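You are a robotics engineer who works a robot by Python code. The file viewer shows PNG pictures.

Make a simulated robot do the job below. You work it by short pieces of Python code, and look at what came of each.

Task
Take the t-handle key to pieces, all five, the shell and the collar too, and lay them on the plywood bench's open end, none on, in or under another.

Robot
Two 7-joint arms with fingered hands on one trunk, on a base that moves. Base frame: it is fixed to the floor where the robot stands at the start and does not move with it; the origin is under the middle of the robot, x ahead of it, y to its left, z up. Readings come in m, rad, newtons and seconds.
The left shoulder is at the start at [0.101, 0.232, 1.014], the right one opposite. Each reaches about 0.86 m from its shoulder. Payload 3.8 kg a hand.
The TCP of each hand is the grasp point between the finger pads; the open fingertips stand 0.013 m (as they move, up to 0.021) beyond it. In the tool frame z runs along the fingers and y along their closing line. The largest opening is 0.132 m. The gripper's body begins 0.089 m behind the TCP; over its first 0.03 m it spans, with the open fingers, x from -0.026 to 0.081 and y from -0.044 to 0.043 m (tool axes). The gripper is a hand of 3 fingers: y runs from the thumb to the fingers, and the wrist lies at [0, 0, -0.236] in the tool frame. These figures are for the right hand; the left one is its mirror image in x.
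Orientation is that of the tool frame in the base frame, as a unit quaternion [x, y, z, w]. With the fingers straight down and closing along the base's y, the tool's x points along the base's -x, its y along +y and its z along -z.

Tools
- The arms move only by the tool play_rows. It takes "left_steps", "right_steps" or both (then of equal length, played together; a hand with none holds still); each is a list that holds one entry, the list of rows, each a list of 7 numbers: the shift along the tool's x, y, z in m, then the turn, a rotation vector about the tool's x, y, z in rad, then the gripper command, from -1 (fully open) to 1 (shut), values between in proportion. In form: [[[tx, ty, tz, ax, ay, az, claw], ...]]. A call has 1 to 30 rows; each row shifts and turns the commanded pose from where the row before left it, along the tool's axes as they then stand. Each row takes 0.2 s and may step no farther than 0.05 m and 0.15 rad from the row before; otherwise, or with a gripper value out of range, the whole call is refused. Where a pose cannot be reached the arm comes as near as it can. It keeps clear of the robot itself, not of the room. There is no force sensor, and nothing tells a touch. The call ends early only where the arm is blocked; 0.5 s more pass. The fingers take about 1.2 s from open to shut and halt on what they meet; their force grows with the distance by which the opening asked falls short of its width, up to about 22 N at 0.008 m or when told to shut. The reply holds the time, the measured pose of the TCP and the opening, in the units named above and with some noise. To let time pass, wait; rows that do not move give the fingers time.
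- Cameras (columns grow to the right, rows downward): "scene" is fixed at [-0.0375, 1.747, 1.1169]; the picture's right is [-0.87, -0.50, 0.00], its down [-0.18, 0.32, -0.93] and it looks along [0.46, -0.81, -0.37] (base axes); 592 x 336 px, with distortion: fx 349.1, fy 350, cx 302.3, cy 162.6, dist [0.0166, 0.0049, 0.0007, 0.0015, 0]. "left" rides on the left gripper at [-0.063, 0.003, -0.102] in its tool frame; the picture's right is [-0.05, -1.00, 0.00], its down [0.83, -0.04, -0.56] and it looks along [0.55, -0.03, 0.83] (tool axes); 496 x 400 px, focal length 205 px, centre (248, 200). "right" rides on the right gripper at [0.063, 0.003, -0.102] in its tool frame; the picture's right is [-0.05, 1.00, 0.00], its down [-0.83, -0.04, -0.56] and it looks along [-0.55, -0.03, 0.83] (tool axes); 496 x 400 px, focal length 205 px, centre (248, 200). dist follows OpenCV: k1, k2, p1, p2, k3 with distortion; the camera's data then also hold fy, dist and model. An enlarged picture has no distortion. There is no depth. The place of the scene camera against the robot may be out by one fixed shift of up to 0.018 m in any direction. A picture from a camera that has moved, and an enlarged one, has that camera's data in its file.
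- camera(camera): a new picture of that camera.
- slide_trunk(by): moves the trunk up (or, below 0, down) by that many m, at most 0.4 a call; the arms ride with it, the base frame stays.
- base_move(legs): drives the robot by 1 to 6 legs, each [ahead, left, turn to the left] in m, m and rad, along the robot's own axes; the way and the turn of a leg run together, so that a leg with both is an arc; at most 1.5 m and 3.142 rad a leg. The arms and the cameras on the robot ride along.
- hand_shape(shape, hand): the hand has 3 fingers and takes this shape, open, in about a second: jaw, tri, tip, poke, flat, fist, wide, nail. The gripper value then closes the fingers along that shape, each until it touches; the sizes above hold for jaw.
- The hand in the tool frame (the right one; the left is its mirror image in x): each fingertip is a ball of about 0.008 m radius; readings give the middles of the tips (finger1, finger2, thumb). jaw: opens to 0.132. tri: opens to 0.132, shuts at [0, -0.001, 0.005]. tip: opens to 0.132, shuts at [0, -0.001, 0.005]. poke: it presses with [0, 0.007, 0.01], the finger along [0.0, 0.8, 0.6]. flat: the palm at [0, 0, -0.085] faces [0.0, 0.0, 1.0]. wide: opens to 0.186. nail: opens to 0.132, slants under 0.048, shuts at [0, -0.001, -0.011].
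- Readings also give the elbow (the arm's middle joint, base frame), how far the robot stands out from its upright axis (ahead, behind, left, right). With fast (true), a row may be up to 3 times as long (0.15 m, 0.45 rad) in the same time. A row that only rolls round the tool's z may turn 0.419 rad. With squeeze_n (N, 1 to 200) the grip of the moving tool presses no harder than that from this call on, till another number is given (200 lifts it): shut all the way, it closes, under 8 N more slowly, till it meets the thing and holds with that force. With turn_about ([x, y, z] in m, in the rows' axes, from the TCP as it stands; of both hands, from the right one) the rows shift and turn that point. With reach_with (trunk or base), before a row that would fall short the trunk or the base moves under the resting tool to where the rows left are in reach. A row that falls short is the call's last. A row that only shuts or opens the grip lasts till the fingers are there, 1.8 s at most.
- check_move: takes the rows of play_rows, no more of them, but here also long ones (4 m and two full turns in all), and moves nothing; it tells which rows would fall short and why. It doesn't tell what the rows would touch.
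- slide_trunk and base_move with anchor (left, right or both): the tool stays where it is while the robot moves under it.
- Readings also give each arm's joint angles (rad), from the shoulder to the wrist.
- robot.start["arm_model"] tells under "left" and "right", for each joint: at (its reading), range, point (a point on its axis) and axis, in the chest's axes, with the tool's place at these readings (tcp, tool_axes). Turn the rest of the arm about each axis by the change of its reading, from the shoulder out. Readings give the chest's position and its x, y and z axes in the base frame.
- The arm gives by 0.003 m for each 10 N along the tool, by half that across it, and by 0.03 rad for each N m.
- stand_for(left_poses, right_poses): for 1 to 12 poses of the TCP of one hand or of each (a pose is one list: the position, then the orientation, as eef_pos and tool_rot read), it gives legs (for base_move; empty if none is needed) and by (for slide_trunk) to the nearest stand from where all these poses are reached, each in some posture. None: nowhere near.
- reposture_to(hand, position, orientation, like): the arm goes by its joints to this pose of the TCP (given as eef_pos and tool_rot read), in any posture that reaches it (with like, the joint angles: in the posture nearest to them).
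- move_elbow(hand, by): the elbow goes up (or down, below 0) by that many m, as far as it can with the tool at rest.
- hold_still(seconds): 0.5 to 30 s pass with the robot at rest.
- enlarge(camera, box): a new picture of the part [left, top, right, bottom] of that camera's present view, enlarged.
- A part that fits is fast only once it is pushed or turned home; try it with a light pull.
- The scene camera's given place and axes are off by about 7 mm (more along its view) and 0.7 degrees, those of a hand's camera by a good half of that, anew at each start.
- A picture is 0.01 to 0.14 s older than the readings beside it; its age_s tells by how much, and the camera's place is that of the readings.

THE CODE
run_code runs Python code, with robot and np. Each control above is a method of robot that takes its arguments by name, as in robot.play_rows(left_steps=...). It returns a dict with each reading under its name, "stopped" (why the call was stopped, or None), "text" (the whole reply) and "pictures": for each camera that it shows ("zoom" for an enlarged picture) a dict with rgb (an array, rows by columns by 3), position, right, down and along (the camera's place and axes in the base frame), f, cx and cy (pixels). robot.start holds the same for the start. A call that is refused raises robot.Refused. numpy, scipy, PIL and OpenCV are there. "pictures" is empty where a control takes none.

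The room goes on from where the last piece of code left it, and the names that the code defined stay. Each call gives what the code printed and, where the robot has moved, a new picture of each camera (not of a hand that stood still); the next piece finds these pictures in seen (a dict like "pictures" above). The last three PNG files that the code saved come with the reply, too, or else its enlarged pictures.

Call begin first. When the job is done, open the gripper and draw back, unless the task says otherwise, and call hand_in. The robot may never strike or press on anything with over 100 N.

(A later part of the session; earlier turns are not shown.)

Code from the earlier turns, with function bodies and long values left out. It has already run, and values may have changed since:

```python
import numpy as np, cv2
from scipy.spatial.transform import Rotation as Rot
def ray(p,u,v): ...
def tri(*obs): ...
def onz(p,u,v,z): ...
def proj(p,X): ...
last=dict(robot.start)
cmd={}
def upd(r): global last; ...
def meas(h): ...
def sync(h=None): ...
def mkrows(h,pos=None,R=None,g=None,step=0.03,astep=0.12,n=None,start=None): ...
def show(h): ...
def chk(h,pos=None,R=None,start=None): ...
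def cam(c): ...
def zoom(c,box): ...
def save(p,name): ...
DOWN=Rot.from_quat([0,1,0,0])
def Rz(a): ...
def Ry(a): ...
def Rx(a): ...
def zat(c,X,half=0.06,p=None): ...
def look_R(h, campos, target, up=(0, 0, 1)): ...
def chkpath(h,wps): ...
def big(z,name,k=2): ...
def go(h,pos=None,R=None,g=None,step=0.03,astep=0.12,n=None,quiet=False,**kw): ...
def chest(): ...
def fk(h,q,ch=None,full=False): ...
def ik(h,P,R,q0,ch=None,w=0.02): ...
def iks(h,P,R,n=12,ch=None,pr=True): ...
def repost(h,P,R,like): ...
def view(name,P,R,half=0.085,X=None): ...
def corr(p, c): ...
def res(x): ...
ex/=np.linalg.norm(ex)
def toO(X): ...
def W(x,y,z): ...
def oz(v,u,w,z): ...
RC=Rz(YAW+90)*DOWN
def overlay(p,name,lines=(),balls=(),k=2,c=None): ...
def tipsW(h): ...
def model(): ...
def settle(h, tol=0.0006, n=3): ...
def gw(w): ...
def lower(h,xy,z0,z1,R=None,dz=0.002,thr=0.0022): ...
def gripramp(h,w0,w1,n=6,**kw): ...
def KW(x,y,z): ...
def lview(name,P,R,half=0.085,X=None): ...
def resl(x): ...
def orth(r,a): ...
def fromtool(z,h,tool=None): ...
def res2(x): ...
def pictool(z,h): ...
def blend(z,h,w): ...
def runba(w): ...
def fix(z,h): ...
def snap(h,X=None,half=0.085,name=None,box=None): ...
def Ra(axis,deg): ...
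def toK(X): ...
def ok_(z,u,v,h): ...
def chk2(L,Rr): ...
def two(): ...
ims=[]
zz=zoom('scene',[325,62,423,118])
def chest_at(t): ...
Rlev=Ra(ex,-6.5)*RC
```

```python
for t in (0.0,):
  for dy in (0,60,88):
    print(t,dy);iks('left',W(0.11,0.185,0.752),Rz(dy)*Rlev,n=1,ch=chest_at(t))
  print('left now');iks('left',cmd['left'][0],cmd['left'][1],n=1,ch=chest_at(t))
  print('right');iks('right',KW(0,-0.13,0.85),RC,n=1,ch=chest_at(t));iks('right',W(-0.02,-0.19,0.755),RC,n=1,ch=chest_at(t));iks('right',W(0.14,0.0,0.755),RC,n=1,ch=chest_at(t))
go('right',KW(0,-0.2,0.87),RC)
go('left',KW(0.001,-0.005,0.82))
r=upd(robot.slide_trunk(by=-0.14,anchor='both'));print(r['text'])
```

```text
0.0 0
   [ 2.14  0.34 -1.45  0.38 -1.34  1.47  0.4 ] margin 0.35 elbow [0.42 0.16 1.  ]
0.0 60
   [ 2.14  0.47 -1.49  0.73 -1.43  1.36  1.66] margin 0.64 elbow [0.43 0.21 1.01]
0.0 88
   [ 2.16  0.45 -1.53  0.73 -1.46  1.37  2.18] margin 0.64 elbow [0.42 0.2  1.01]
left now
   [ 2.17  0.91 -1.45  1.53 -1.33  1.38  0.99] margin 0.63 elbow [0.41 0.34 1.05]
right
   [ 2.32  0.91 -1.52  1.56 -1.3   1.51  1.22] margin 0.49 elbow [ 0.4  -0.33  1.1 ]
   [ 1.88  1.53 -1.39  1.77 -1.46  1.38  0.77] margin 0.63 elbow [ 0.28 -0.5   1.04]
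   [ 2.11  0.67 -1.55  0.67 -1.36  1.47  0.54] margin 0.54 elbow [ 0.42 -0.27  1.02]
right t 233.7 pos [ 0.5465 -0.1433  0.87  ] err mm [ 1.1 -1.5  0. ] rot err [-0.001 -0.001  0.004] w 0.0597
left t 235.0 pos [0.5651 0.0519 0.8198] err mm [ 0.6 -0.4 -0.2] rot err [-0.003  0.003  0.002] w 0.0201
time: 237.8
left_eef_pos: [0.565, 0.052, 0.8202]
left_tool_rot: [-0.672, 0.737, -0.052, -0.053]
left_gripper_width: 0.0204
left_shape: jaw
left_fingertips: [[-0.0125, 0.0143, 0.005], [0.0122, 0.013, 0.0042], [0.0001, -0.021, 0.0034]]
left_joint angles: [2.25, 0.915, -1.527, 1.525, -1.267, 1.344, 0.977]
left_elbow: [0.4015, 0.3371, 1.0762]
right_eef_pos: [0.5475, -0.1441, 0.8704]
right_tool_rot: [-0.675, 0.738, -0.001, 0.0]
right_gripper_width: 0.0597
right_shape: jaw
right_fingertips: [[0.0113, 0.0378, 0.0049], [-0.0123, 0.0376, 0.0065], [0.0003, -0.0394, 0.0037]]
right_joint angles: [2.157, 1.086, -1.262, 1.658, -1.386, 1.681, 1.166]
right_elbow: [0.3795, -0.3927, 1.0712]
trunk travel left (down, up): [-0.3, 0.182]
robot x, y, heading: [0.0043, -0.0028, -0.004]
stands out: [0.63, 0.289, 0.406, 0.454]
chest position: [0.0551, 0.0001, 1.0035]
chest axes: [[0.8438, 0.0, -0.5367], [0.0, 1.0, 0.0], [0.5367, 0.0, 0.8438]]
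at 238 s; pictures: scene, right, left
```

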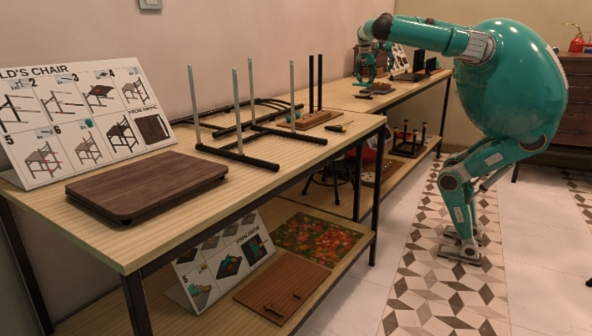

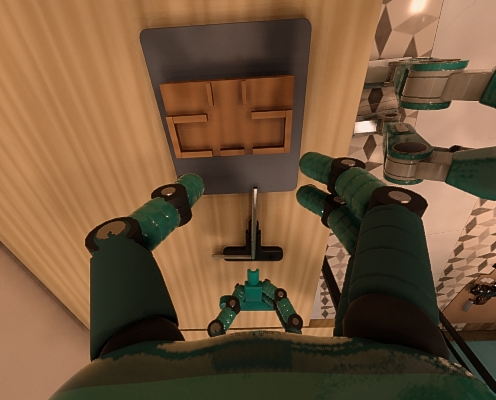

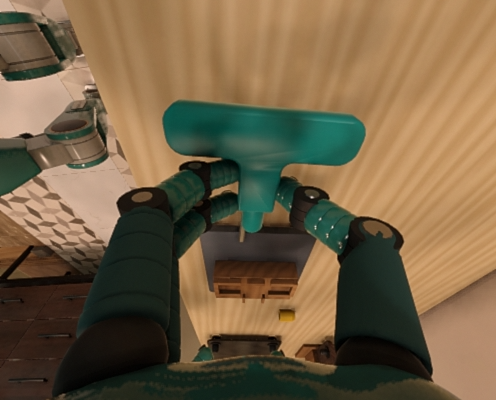

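```python
Rput=Rz(80)*Ra(ex,-7.5)*RC
Pc=W(0.125,0.175,0)
wps=[([Pc[0],Pc[1],0.81],Rput),([Pc[0],Pc[1],0.772],Rput),([Pc[0],Pc[1],0.75],Rput)]
if chkpath('left',wps):
    for P,R in wps[:2]: go('left',P,R,step=0.015)
    zc=lower('left',Pc[:2],0.764,0.748)
    print(last['left_fingertips'],last['left_joint angles'])
    snap('right',W(0.1,0.18,0.75),0.1,'a.png')
    zz=zoom('scene',[315,62,413,118]);big(zz,'b.png')
```

```text
[5, 1, 1] every row is in reach
left t 240.7 pos [0.7051 0.009  0.8084] err mm [ 0.  -0.  -1.6] rot err [ 0.003 -0.005  0.001] w 0.0206
left t 241.7 pos [0.7038 0.0085 0.7698] err mm [-1.3 -0.5 -2.2] rot err [ 0.003 -0.007 -0.001] w 0.0206
0.7640 [0.7044 0.0081 0.7625] dz -1.5 0.0206
0.7620 [0.7057 0.0083 0.7615] dz -0.5 0.0206
0.7600 [0.705  0.0085 0.7589] dz -1.1 0.0206
0.7580 [0.7053 0.0075 0.7571] dz -0.9 0.0206
0.7560 [0.7056 0.0096 0.755 ] dz -1.0 0.0207
0.7540 [0.7057 0.0097 0.7548] dz 0.8 0.0209
0.7520 [0.7049 0.0086 0.7544] dz 2.4 0.0216
[[-0.0123, 0.0143, 0.0048], [0.0122, 0.0148, 0.0051], [0.0001, -0.021, 0.0034]] [2.194, 0.358, -1.648, 0.534, -1.306, 1.326, 1.937]
at 245 s; pictures: scene, left, a.png, b.png
```

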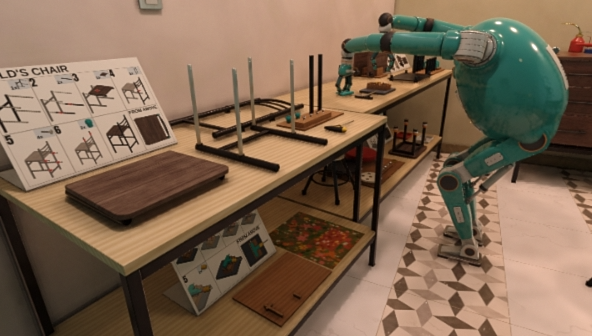

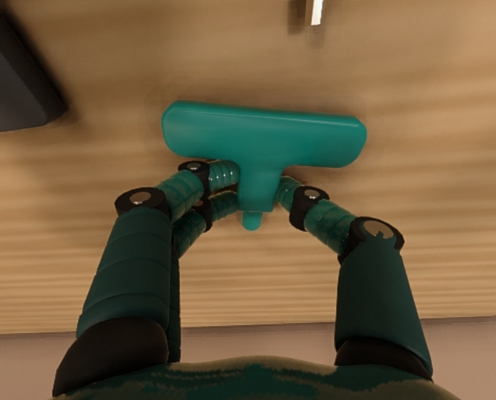

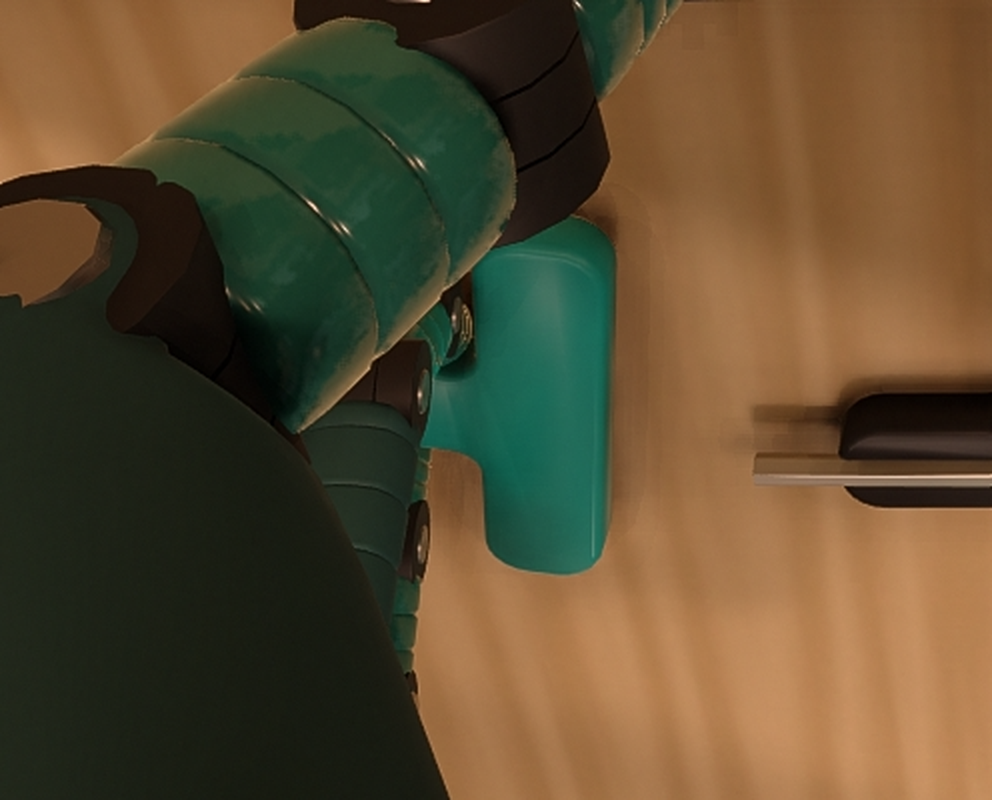

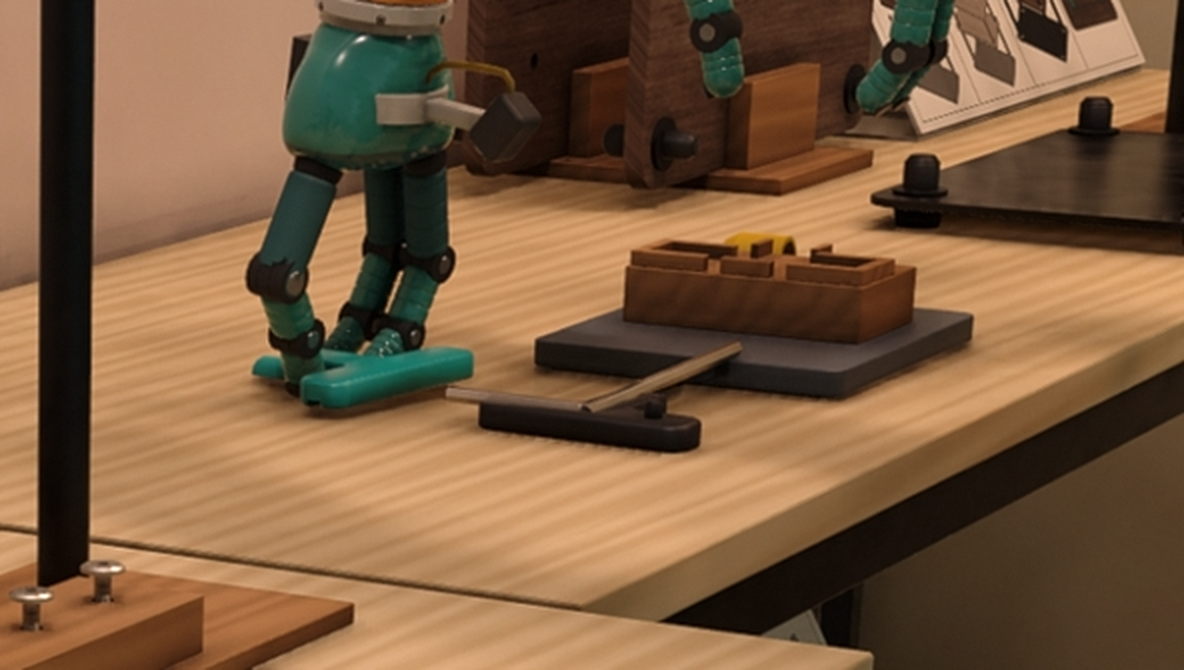

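```python
go('left',[Pc[0],Pc[1],0.7565])
gripramp('left',0.014,0.030,8)
gripramp('left',0.034,0.042,3)
go('left',[Pc[0],Pc[1],0.785],step=0.008)
go('left',[Pc[0]-0.02,Pc[1]+0.02,0.86],step=0.02)
snap('left',name='a.png')
go('left',[0.60,0.17,0.90],RC)
go('right',KW(0,-0.085,0.84),RC,g=gw(0.05))
upd(robot.hold_still(seconds=0.5))
k2=snap('right',KW(0,-0.062,0.755),0.11,'b.png')
```

```text
left t 245.5 pos [0.7047 0.0087 0.7547] err mm [-0.4 -0.3 -1.8] rot err [-0.004  0.004 -0.002] w 0.0216
left t 247.6 pos [0.7049 0.0079 0.7566] err mm [-0.2 -1.1  0.1] rot err [-0.001 -0.     0.   ] w 0.0302
left t 249.1 pos [0.7048 0.0082 0.7571] err mm [-0.3 -0.8  0.6] rot err [-0.003 -0.     0.   ] w 0.0431
left t 250.4 pos [0.7057 0.0096 0.7846] err mm [ 0.6  0.6 -0.4] rot err [-0.001 -0.     0.   ] w 0.0418
left t 251.9 pos [0.687  0.0276 0.8591] err mm [ 1.9 -1.4 -0.9] rot err [-0.001 -0.     0.   ] w 0.0418
left t 254.6 pos [0.6011 0.1697 0.8986] err mm [ 1.1 -0.3 -1.4] rot err [-0.002 -0.007 -0.007] w 0.0418
right t 255.9 pos [ 0.556  -0.0281  0.8409] err mm [-0.1 -0.8  0.9] rot err [-0.004 -0.001  0.001] w 0.0508
at 256 s; pictures: scene, right, left, a.png, b.png
```

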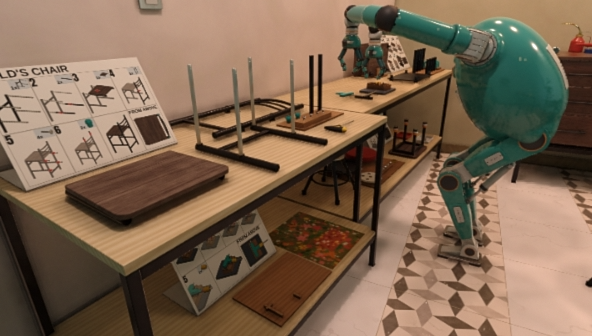

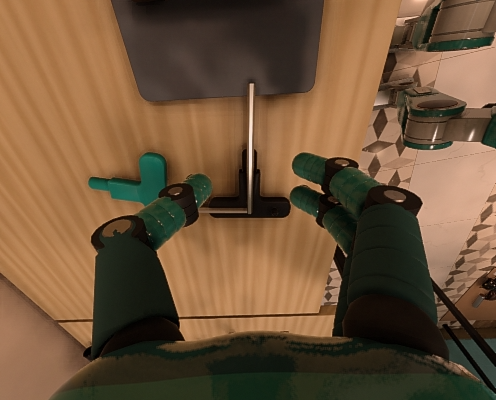

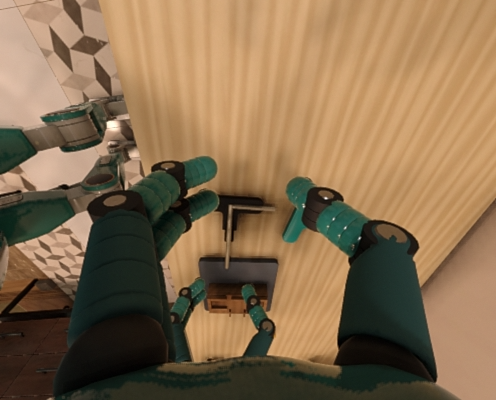

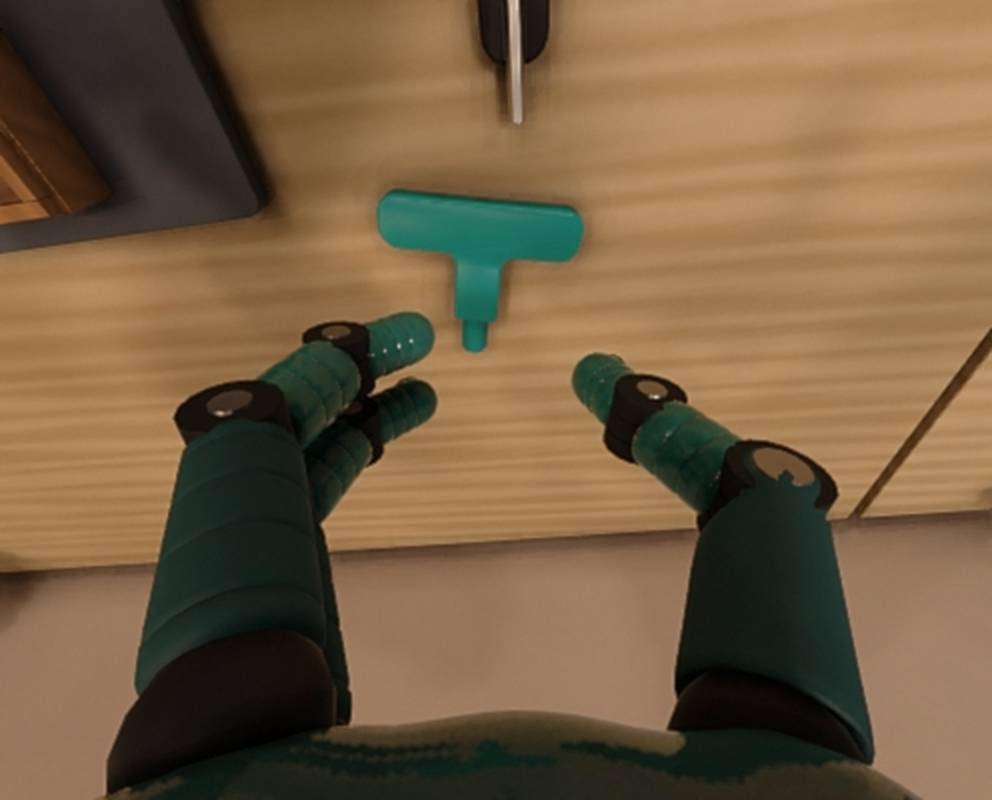

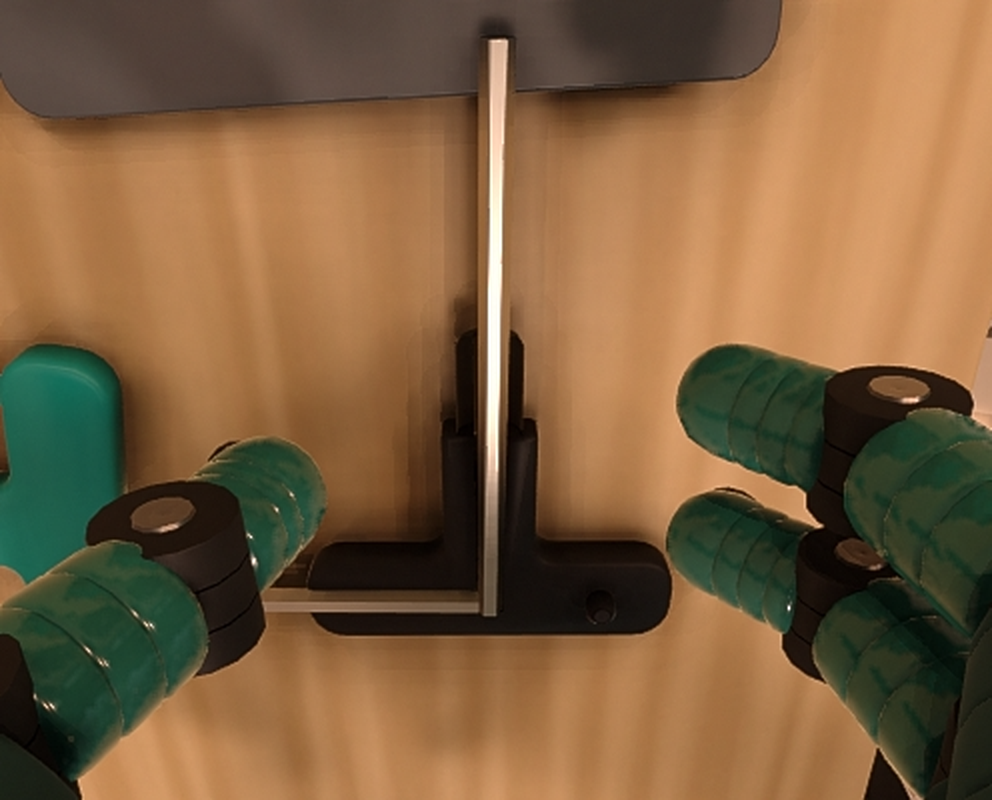

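```python
A=ok_(k2,497,42,0.7585);B=ok_(k2,489,604,0.7535);print(A,B,'neck',ok_(k2,490,335,0.753),'plate',ok_(k2,500,94,0.7545))
ang=np.degrees(np.arctan2(-(B[0]-A[0]),B[1]-A[1]));print(ang)
yb=-0.099;xb=np.interp(yb,[A[1],B[1]],[A[0],B[0]]);print(xb)
Rb=Rz(ang)*Ra(ex,-2)*RC
go('right',KW(xb,yb,0.785),Rb,g=gw(0.028),step=0.015)
go('right',KW(xb,yb,0.7615),step=0.006)
print(toK(meas('right')[0]),last['right_fingertips'])
snap('right',box=[168,110,328,239],name='a.png')
```

```text
[-0.0025 -0.1337  0.7585] [ 0.0048 -0.001   0.7535] neck [ 0.0012 -0.0759  0.753 ] plate [-0.0028 -0.1246  0.7545]
-3.161338839437455
-0.0006316401036334136
right t 257.6 pos [ 0.5554 -0.043   0.7851] err mm [ 1.3 -1.8  0.1] rot err [ 0.003 -0.006  0.001] w 0.0269
right t 258.8 pos [ 0.5551 -0.0435  0.7609] err mm [ 1.  -2.3 -0.6] rot err [ 0.003 -0.006  0.001] w 0.0274
[ 0.0006 -0.1012  0.7609] [[0.0124, 0.022, 0.0052], [-0.0123, 0.0218, 0.0048], [-0.0001, -0.0231, 0.0044]]
at 259 s; pictures: scene, right, a.png
```

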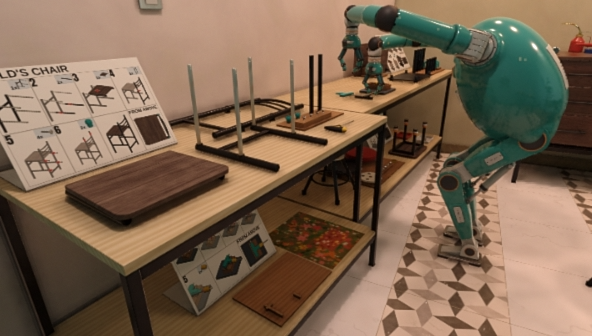

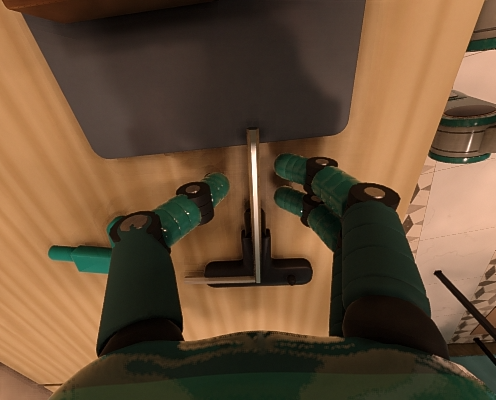

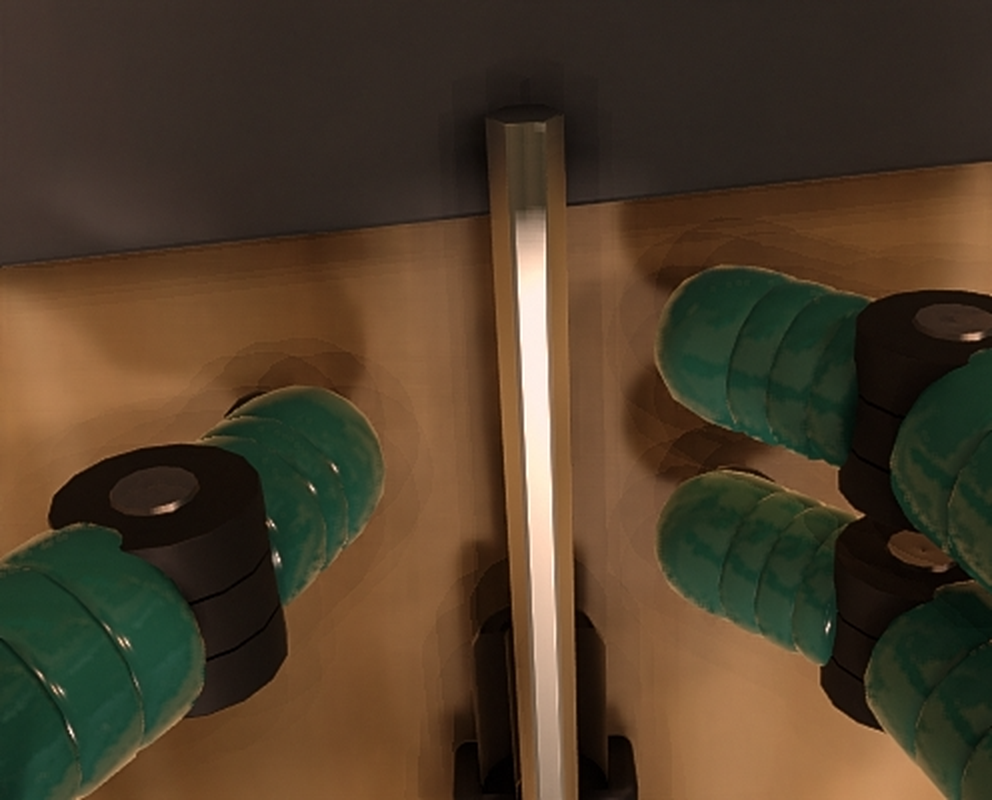

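```python
go('right',KW(xb-0.0015,yb+0.001,0.7608))
r=go('right',g=1.0,squeeze_n=14);print(last['right_fingertips'])
ims=[zoom('right',[148,120,348,300])['rgb']]
go('right',KW(xb-0.0015,yb+0.001,0.772),step=0.003);print(last['right_fingertips'])
ims.append(zoom('right',[148,120,348,300])['rgb'])
save(np.hstack(ims),'a.png')
zz=zoom('scene',[315,62,413,118]);big(zz,'b.png')
```

```text
right t 259.3 pos [ 0.5523 -0.0413  0.7603] err mm [-0.4 -1.3 -0.5] rot err [ 0.003 -0.006  0.001] w 0.0274
right t 260.8 pos [ 0.5526 -0.0415  0.7603] err mm [-0.1 -1.5 -0.5] rot err [ 0.003 -0.006  0.001] w 0.0027
[[0.0111, 0.0093, 0.0046], [-0.0121, 0.0089, 0.0047], [0.0003, -0.0115, 0.0035]]
right t 262.1 pos [ 0.5532 -0.0422  0.7719] err mm [ 0.5 -2.2 -0.1] rot err [ 0.003 -0.006  0.001] w 0.0021
[[0.0115, 0.0082, 0.0041], [-0.0121, 0.0089, 0.0047], [0.0006, -0.01, 0.0036]]
at 262 s; pictures: scene, right, a.png, b.png
```

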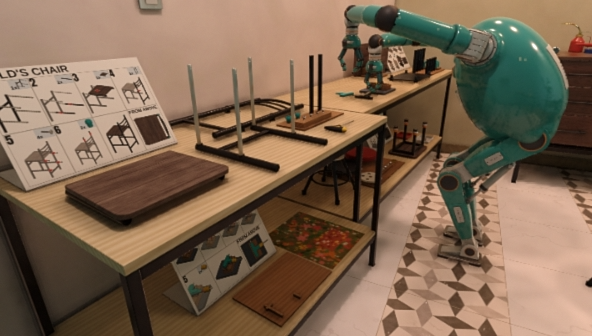

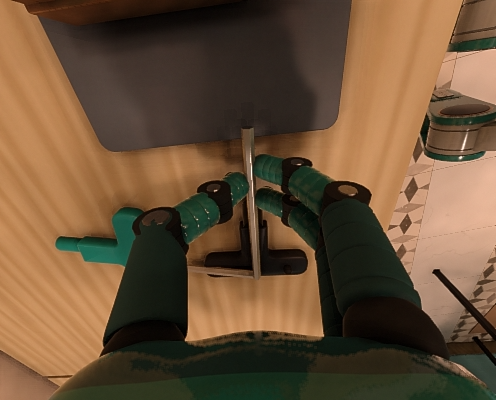

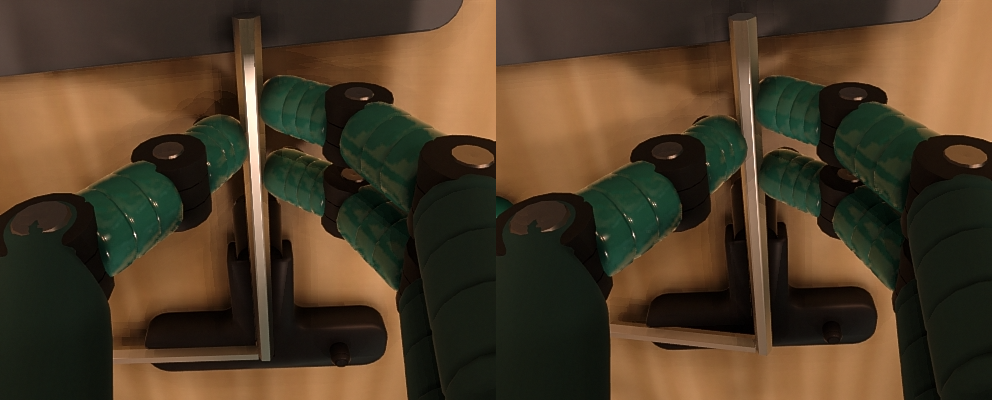

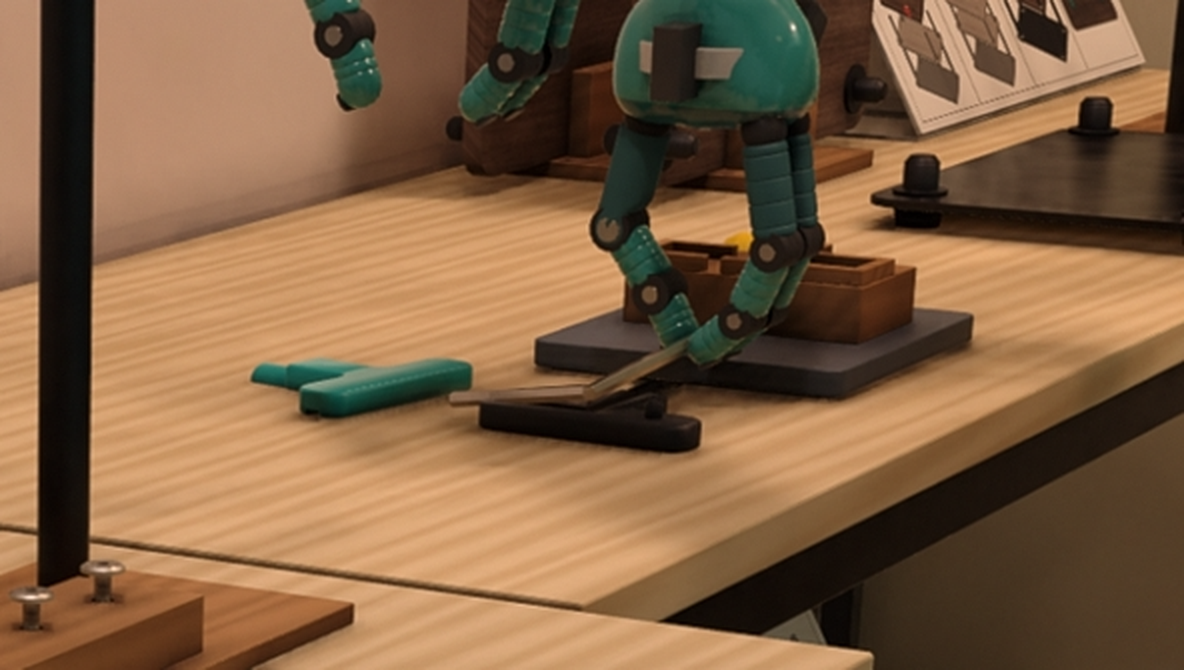

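```python
go('right',g=1.0,squeeze_n=22)
ims=[];sims=[]
for z in (0.79,0.81):
    go('right',KW(xb-0.0015,yb+0.001,z),step=0.004);print(last['right_fingertips'])
    ims.append(zoom('right',[128,100,368,300])['rgb']);sims.append(zoom('scene',[315,62,413,118])['rgb'])
save(np.hstack(ims),'a.png');save(np.hstack(sims),'b.png')
```

```text
right t 262.5 pos [ 0.5532 -0.0423  0.7719] err mm [ 0.5 -2.3 -0.1] rot err [ 0.003 -0.006  0.001] w 0.0021
right t 263.9 pos [ 0.5536 -0.0421  0.7899] err mm [ 0.9 -2.1 -0.1] rot err [ 0.003 -0.006  0.001] w 0.0022
[[0.0129, 0.0068, 0.0052], [-0.0117, 0.0079, 0.0051], [0.0, -0.0094, 0.0047]]
right t 265.2 pos [ 0.5541 -0.0411  0.8093] err mm [ 1.4 -1.1 -0.7] rot err [ 0.003 -0.006  0.001] w 0.0024
[[0.0129, 0.0068, 0.0052], [-0.0122, 0.0081, 0.0043], [0.0007, -0.0099, 0.0034]]
at 265 s; pictures: scene, right, a.png, b.png
```

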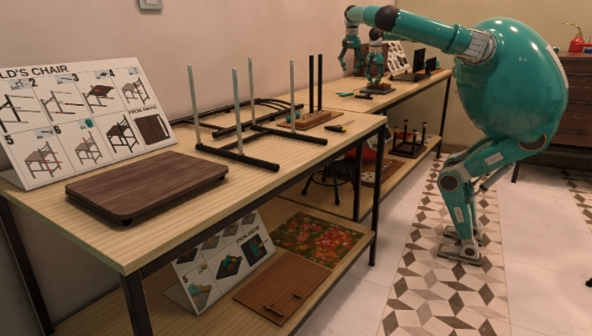

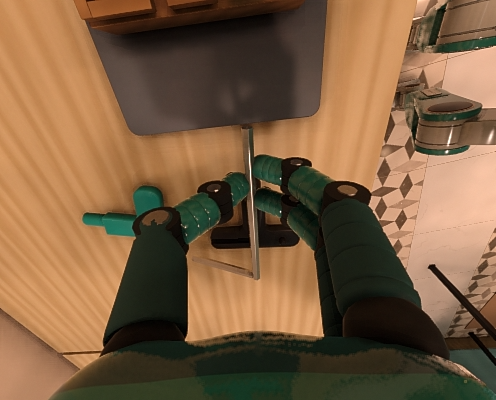

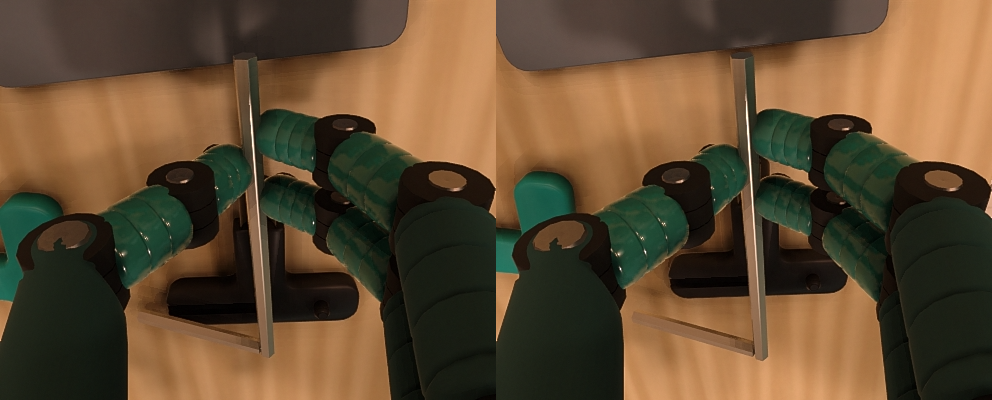

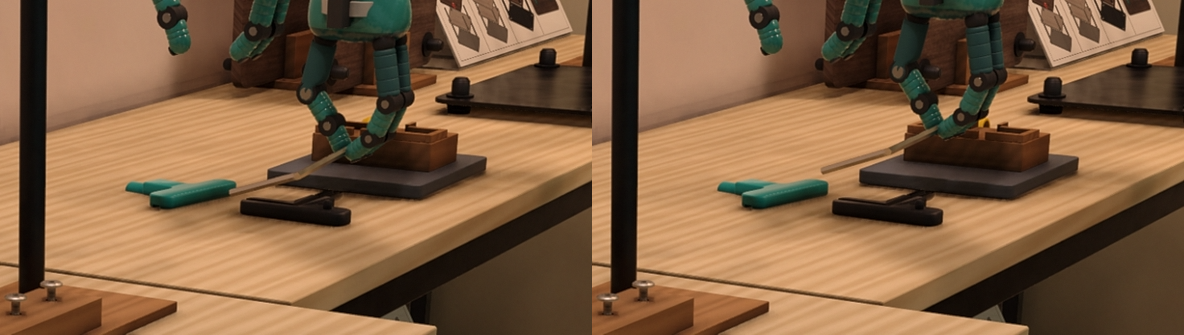

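```python
Pb=W(0.13,-0.055,0);Rb2=Ra(ex,-2.5)*RC
wps=[(KW(xb,yb,0.845),Rb),([Pb[0],Pb[1],0.845],Rb2),([Pb[0],Pb[1],0.795],Rb2),([Pb[0],Pb[1],0.752],Rb2)]
if chkpath('right',wps):
    for P,R in wps[:3]: go('right',P,R,step=0.012)
    a=cam('right')['rgb']
    go('right',[Pb[0],Pb[1],0.764],step=0.003);print(last['right_fingertips'])
    b=cam('right')['rgb'];save(np.hstack([a,b]),'a.png')
    zz=zoom('scene',[315,50,413,106]);big(zz,'b.png')
```

```text
[1, 3, 1, 1] every row is in reach
right t 266.3 pos [ 0.5552 -0.0418  0.8444] err mm [ 1.1 -0.6 -0.6] rot err [ 0.003 -0.006  0.001] w 0.0024
right t 270.6 pos [ 0.6897 -0.2209  0.8446] err mm [ 1.1 -0.4 -0.4] rot err [-0.005 -0.007  0.   ] w 0.0024
right t 271.9 pos [ 0.6887 -0.223   0.7946] err mm [ 0.1 -2.5 -0.4] rot err [-0.005 -0.007  0.   ] w 0.0025
right t 274.4 pos [ 0.6897 -0.2232  0.7652] err mm [ 1.1 -2.7  1.2] rot err [-0.002 -0.008 -0.003] w 0.0019
[[0.012, 0.0079, 0.0064], [-0.0122, 0.0081, 0.0043], [0.0001, -0.0089, 0.0033]]
at 274 s; pictures: scene, right, a.png, b.png
```

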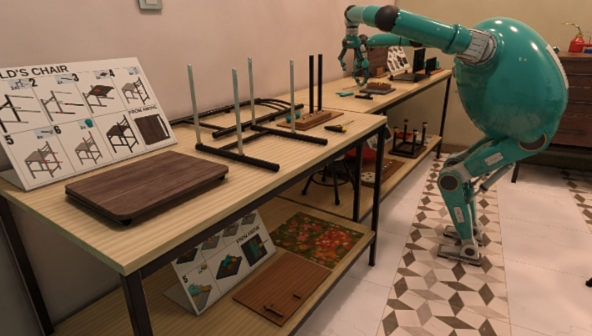

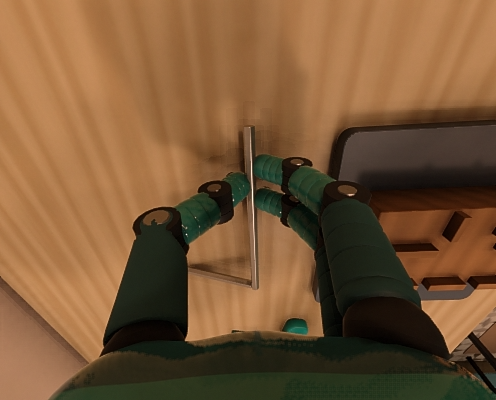

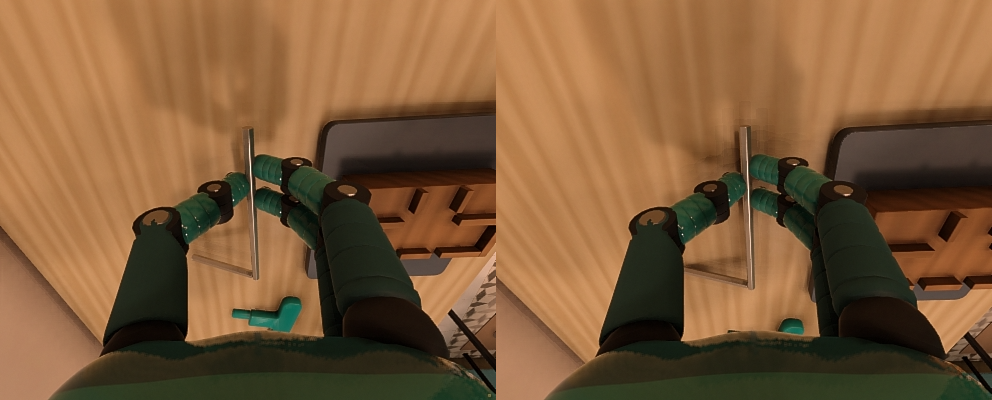

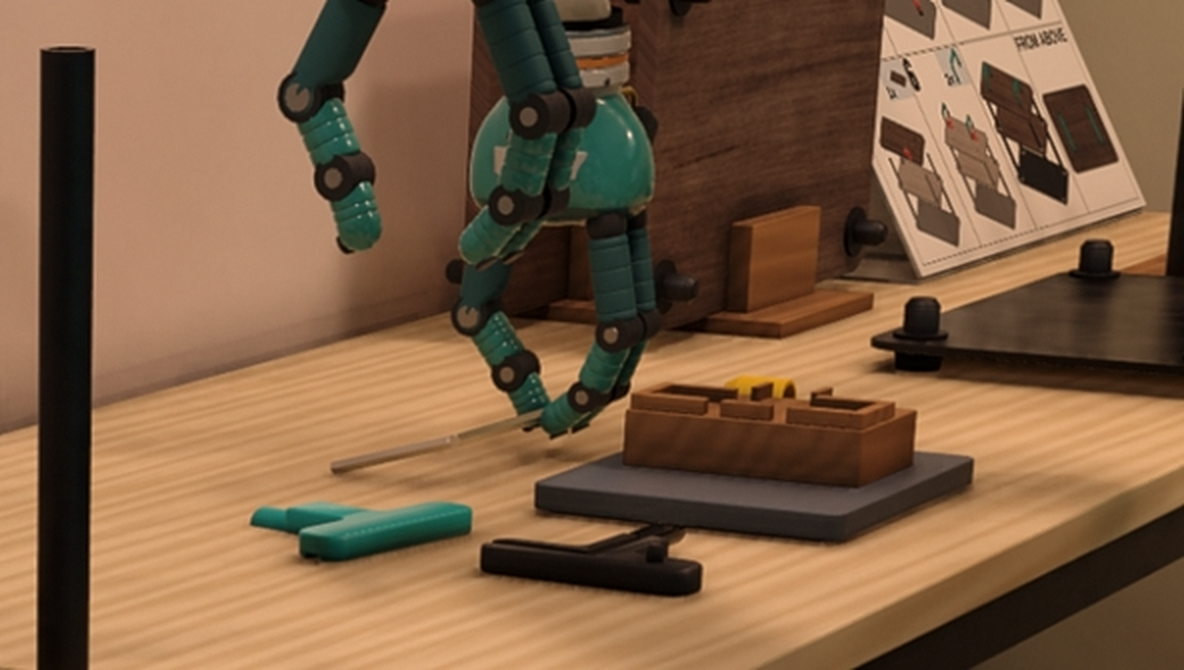

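```python
zc=lower('right',Pb[:2],0.761,0.749)
print(last['right_fingertips'])
go('right',[Pb[0],Pb[1],zc+0.0005])
gripramp('right',0.0,0.016,8)
gripramp('right',0.02,0.028,3)
go('right',[Pb[0],Pb[1],0.78],step=0.006)
go('right',[Pb[0]-0.02,Pb[1],0.87],RC,step=0.02)
snap('right',name='a.png')
```

```text
0.7610 [ 0.6897 -0.2223  0.7612] dz 0.2 0.002
0.7590 [ 0.6903 -0.2237  0.7599] dz 0.9 0.002
0.7570 [ 0.6911 -0.2228  0.7588] dz 1.8 0.002
0.7550 [ 0.6906 -0.2241  0.7558] dz 0.8 0.002
0.7530 [ 0.6896 -0.2231  0.7538] dz 0.8 0.002
0.7510 [ 0.6895 -0.2231  0.7536] dz 2.6 0.0022
[[0.012, 0.0079, 0.0064], [-0.0122, 0.0081, 0.0043], [0.0001, -0.0089, 0.0033]]
right t 277.9 pos [ 0.6896 -0.2231  0.7537] err mm [ 1.  -2.6 -0.4] rot err [-0.003 -0.006 -0.003] w 0.0022
right t 280.2 pos [ 0.6896 -0.2231  0.7535] err mm [ 1.  -2.6 -0.6] rot err [-0.002 -0.005 -0.003] w 0.0205
right t 281.5 pos [ 0.6897 -0.2231  0.7538] err mm [ 1.1 -2.6 -0.3] rot err [-0.002 -0.005 -0.003] w 0.0294
right t 282.9 pos [ 0.6893 -0.222   0.7808] err mm [ 0.7 -1.5  0.8] rot err [-0.002 -0.005 -0.   ] w 0.0284
right t 284.4 pos [ 0.6707 -0.2209  0.8708] err mm [ 2.1 -0.4  0.8] rot err [-0.006  0.     0.003] w 0.0284
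at 284 s; pictures: scene, right, a.png
```

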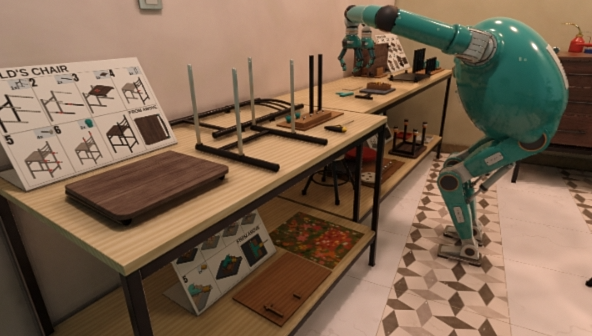

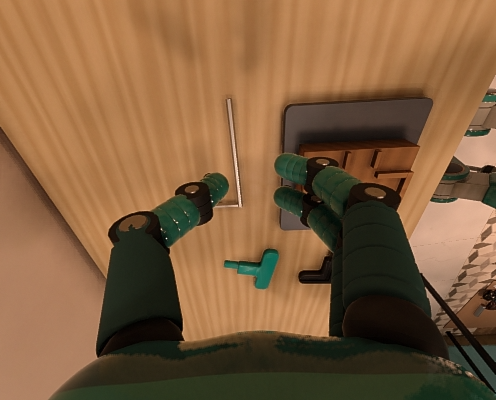

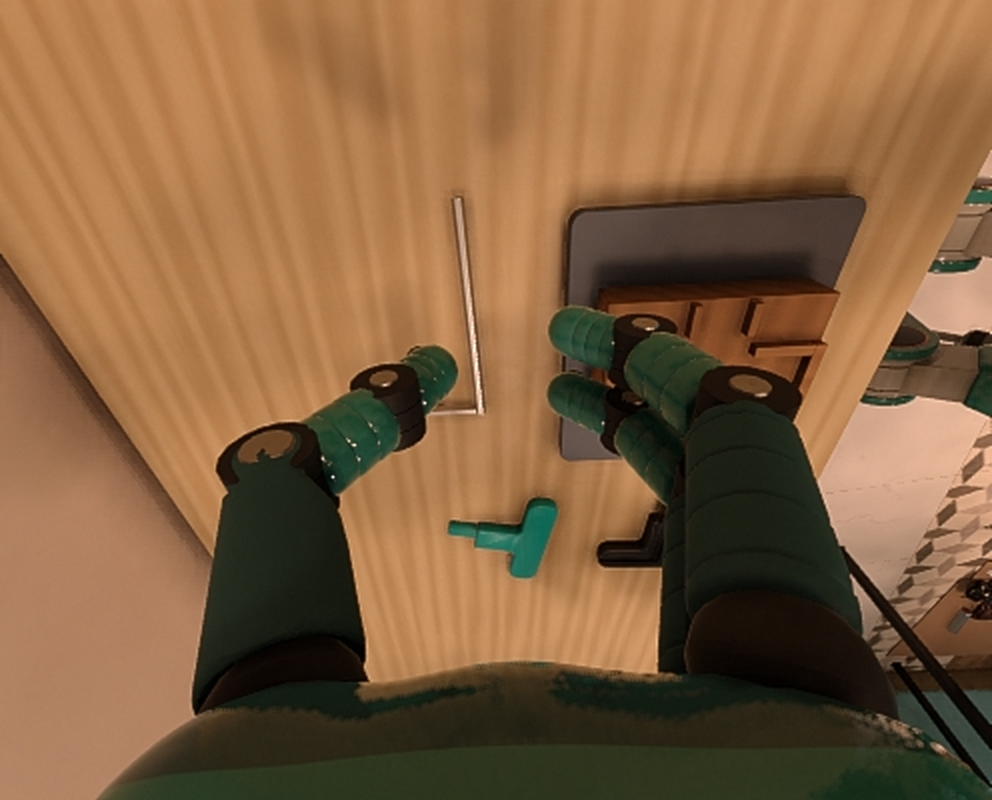

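```python
go('left',[0.50,0.22,0.95],RC,g=-1)
go('right',[0.55,-0.22,0.93],Rz(45)*DOWN,g=-1)
r=upd(robot.slide_trunk(by=0.14));sync();print(r['stopped'],r['right_eef_pos'],r['left_eef_pos'])
wps=[([0.56,-0.16,1.06],Rz(-5)*DOWN)]
if chkpath('right',wps): go('right',*wps[0])
ov=snap('right',name='a.png')
```

```text
left t 288.1 pos [0.5005 0.2207 0.9509] err mm [0.5 0.7 0.9] rot err [ 0.001 -0.004 -0.004] w 0.1319
right t 289.7 pos [ 0.5509 -0.2227  0.9294] err mm [ 0.9 -2.7 -0.6] rot err [-0.003 -0.003  0.   ] w 0.1309
None [0.552, -0.2222, 1.0672] [0.5017, 0.2191, 1.0884]
[3] every row is in reach
right t 294.0 pos [ 0.5584 -0.1592  1.0617] err mm [-1.6  0.8  1.7] rot err [-0.002 -0.004 -0.001] w 0.1309
at 294 s; pictures: scene, right, left, a.png
```

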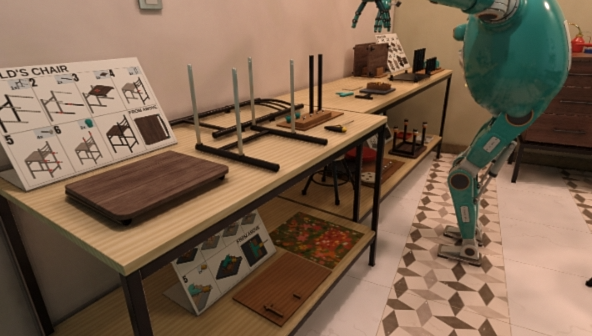

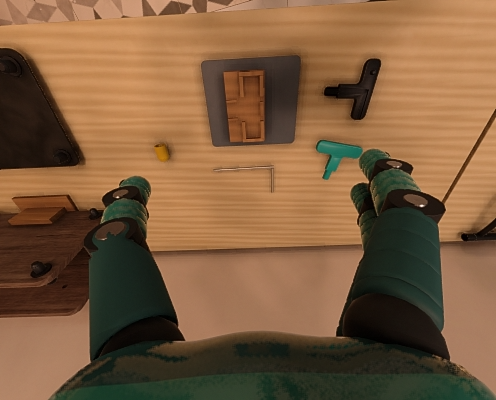

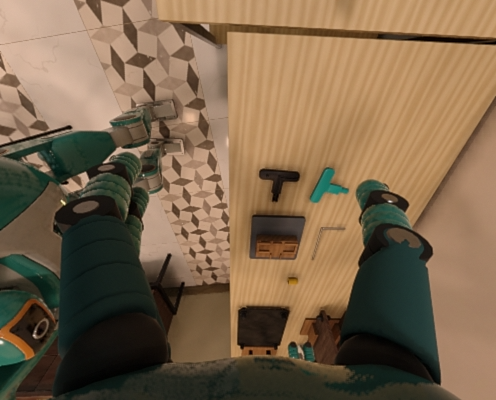

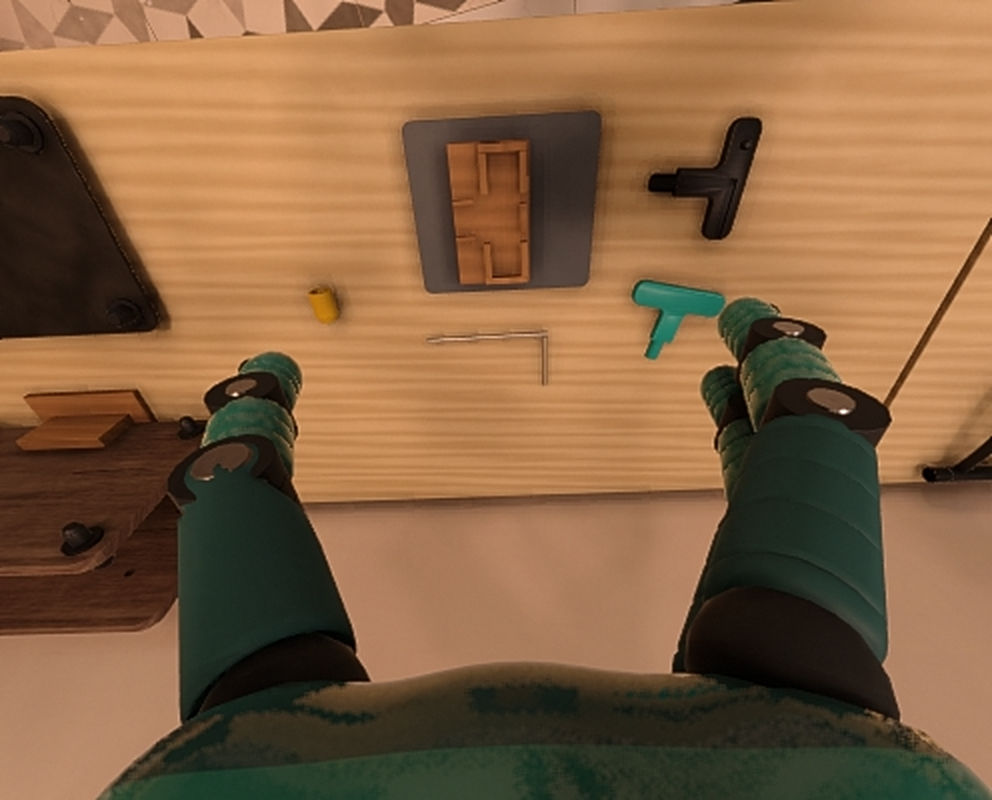

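```python
pics=[]
for P,R in [([0.46,-0.40,1.05],Rz(100)*DOWN),([0.40,-0.46,1.05],Ry(22)*Rz(185)*DOWN),([0.40,-0.50,1.05],Rz(60)*Ry(25)*Rz(180)*DOWN)]:
    if chkpath('right',[(P,R)]):
        go('right',P,R,astep=0.14);pics.append(cam('right')['rgb'][::-1,::-1])
for P,R in [([0.40,0.27,1.05],Rz(0)*DOWN),([0.33,0.42,1.05],Rz(-20)*Ry(22)*DOWN)]:
    if chkpath('left',[(P,R)]):
        go('left',P,R,astep=0.14);pics.append(cam('left')['rgb'][::-1,::-1])
print(len(pics))
for n,p in zip('abc',[pics[1:3],pics[3:]]):
    if p: big({'rgb':np.hstack(p)},n+'.png')
```

```text
[7] every row is in reach
right t 297.3 pos [ 0.4579 -0.3991  1.0532] err mm [-2.1  0.9  3.2] rot err [-0.004 -0.007  0.005] w 0.1309
[6] every row is in reach
right t 300.0 pos [ 0.4002 -0.4598  1.0527] err mm [0.2 0.2 2.7] rot err [-0.002 -0.003  0.001] w 0.1309
[4] every row is in reach
right t 301.8 pos [ 0.3998 -0.5     1.053 ] err mm [-0.2  0.   3. ] rot err [-0.002 -0.004  0.001] w 0.1309
[5] every row is in reach
left t 304.4 pos [0.3982 0.2709 1.049 ] err mm [-1.8  0.9 -1. ] rot err [-0.002 -0.004 -0.002] w 0.1319
[2] every row is in reach
left t 306.1 pos [0.3274 0.4193 1.05  ] err mm [-2.6 -0.7  0. ] rot err [-0.003 -0.001 -0.001] w 0.1319
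5
at 306 s; pictures: scene, right, left, a.png, b.png
```

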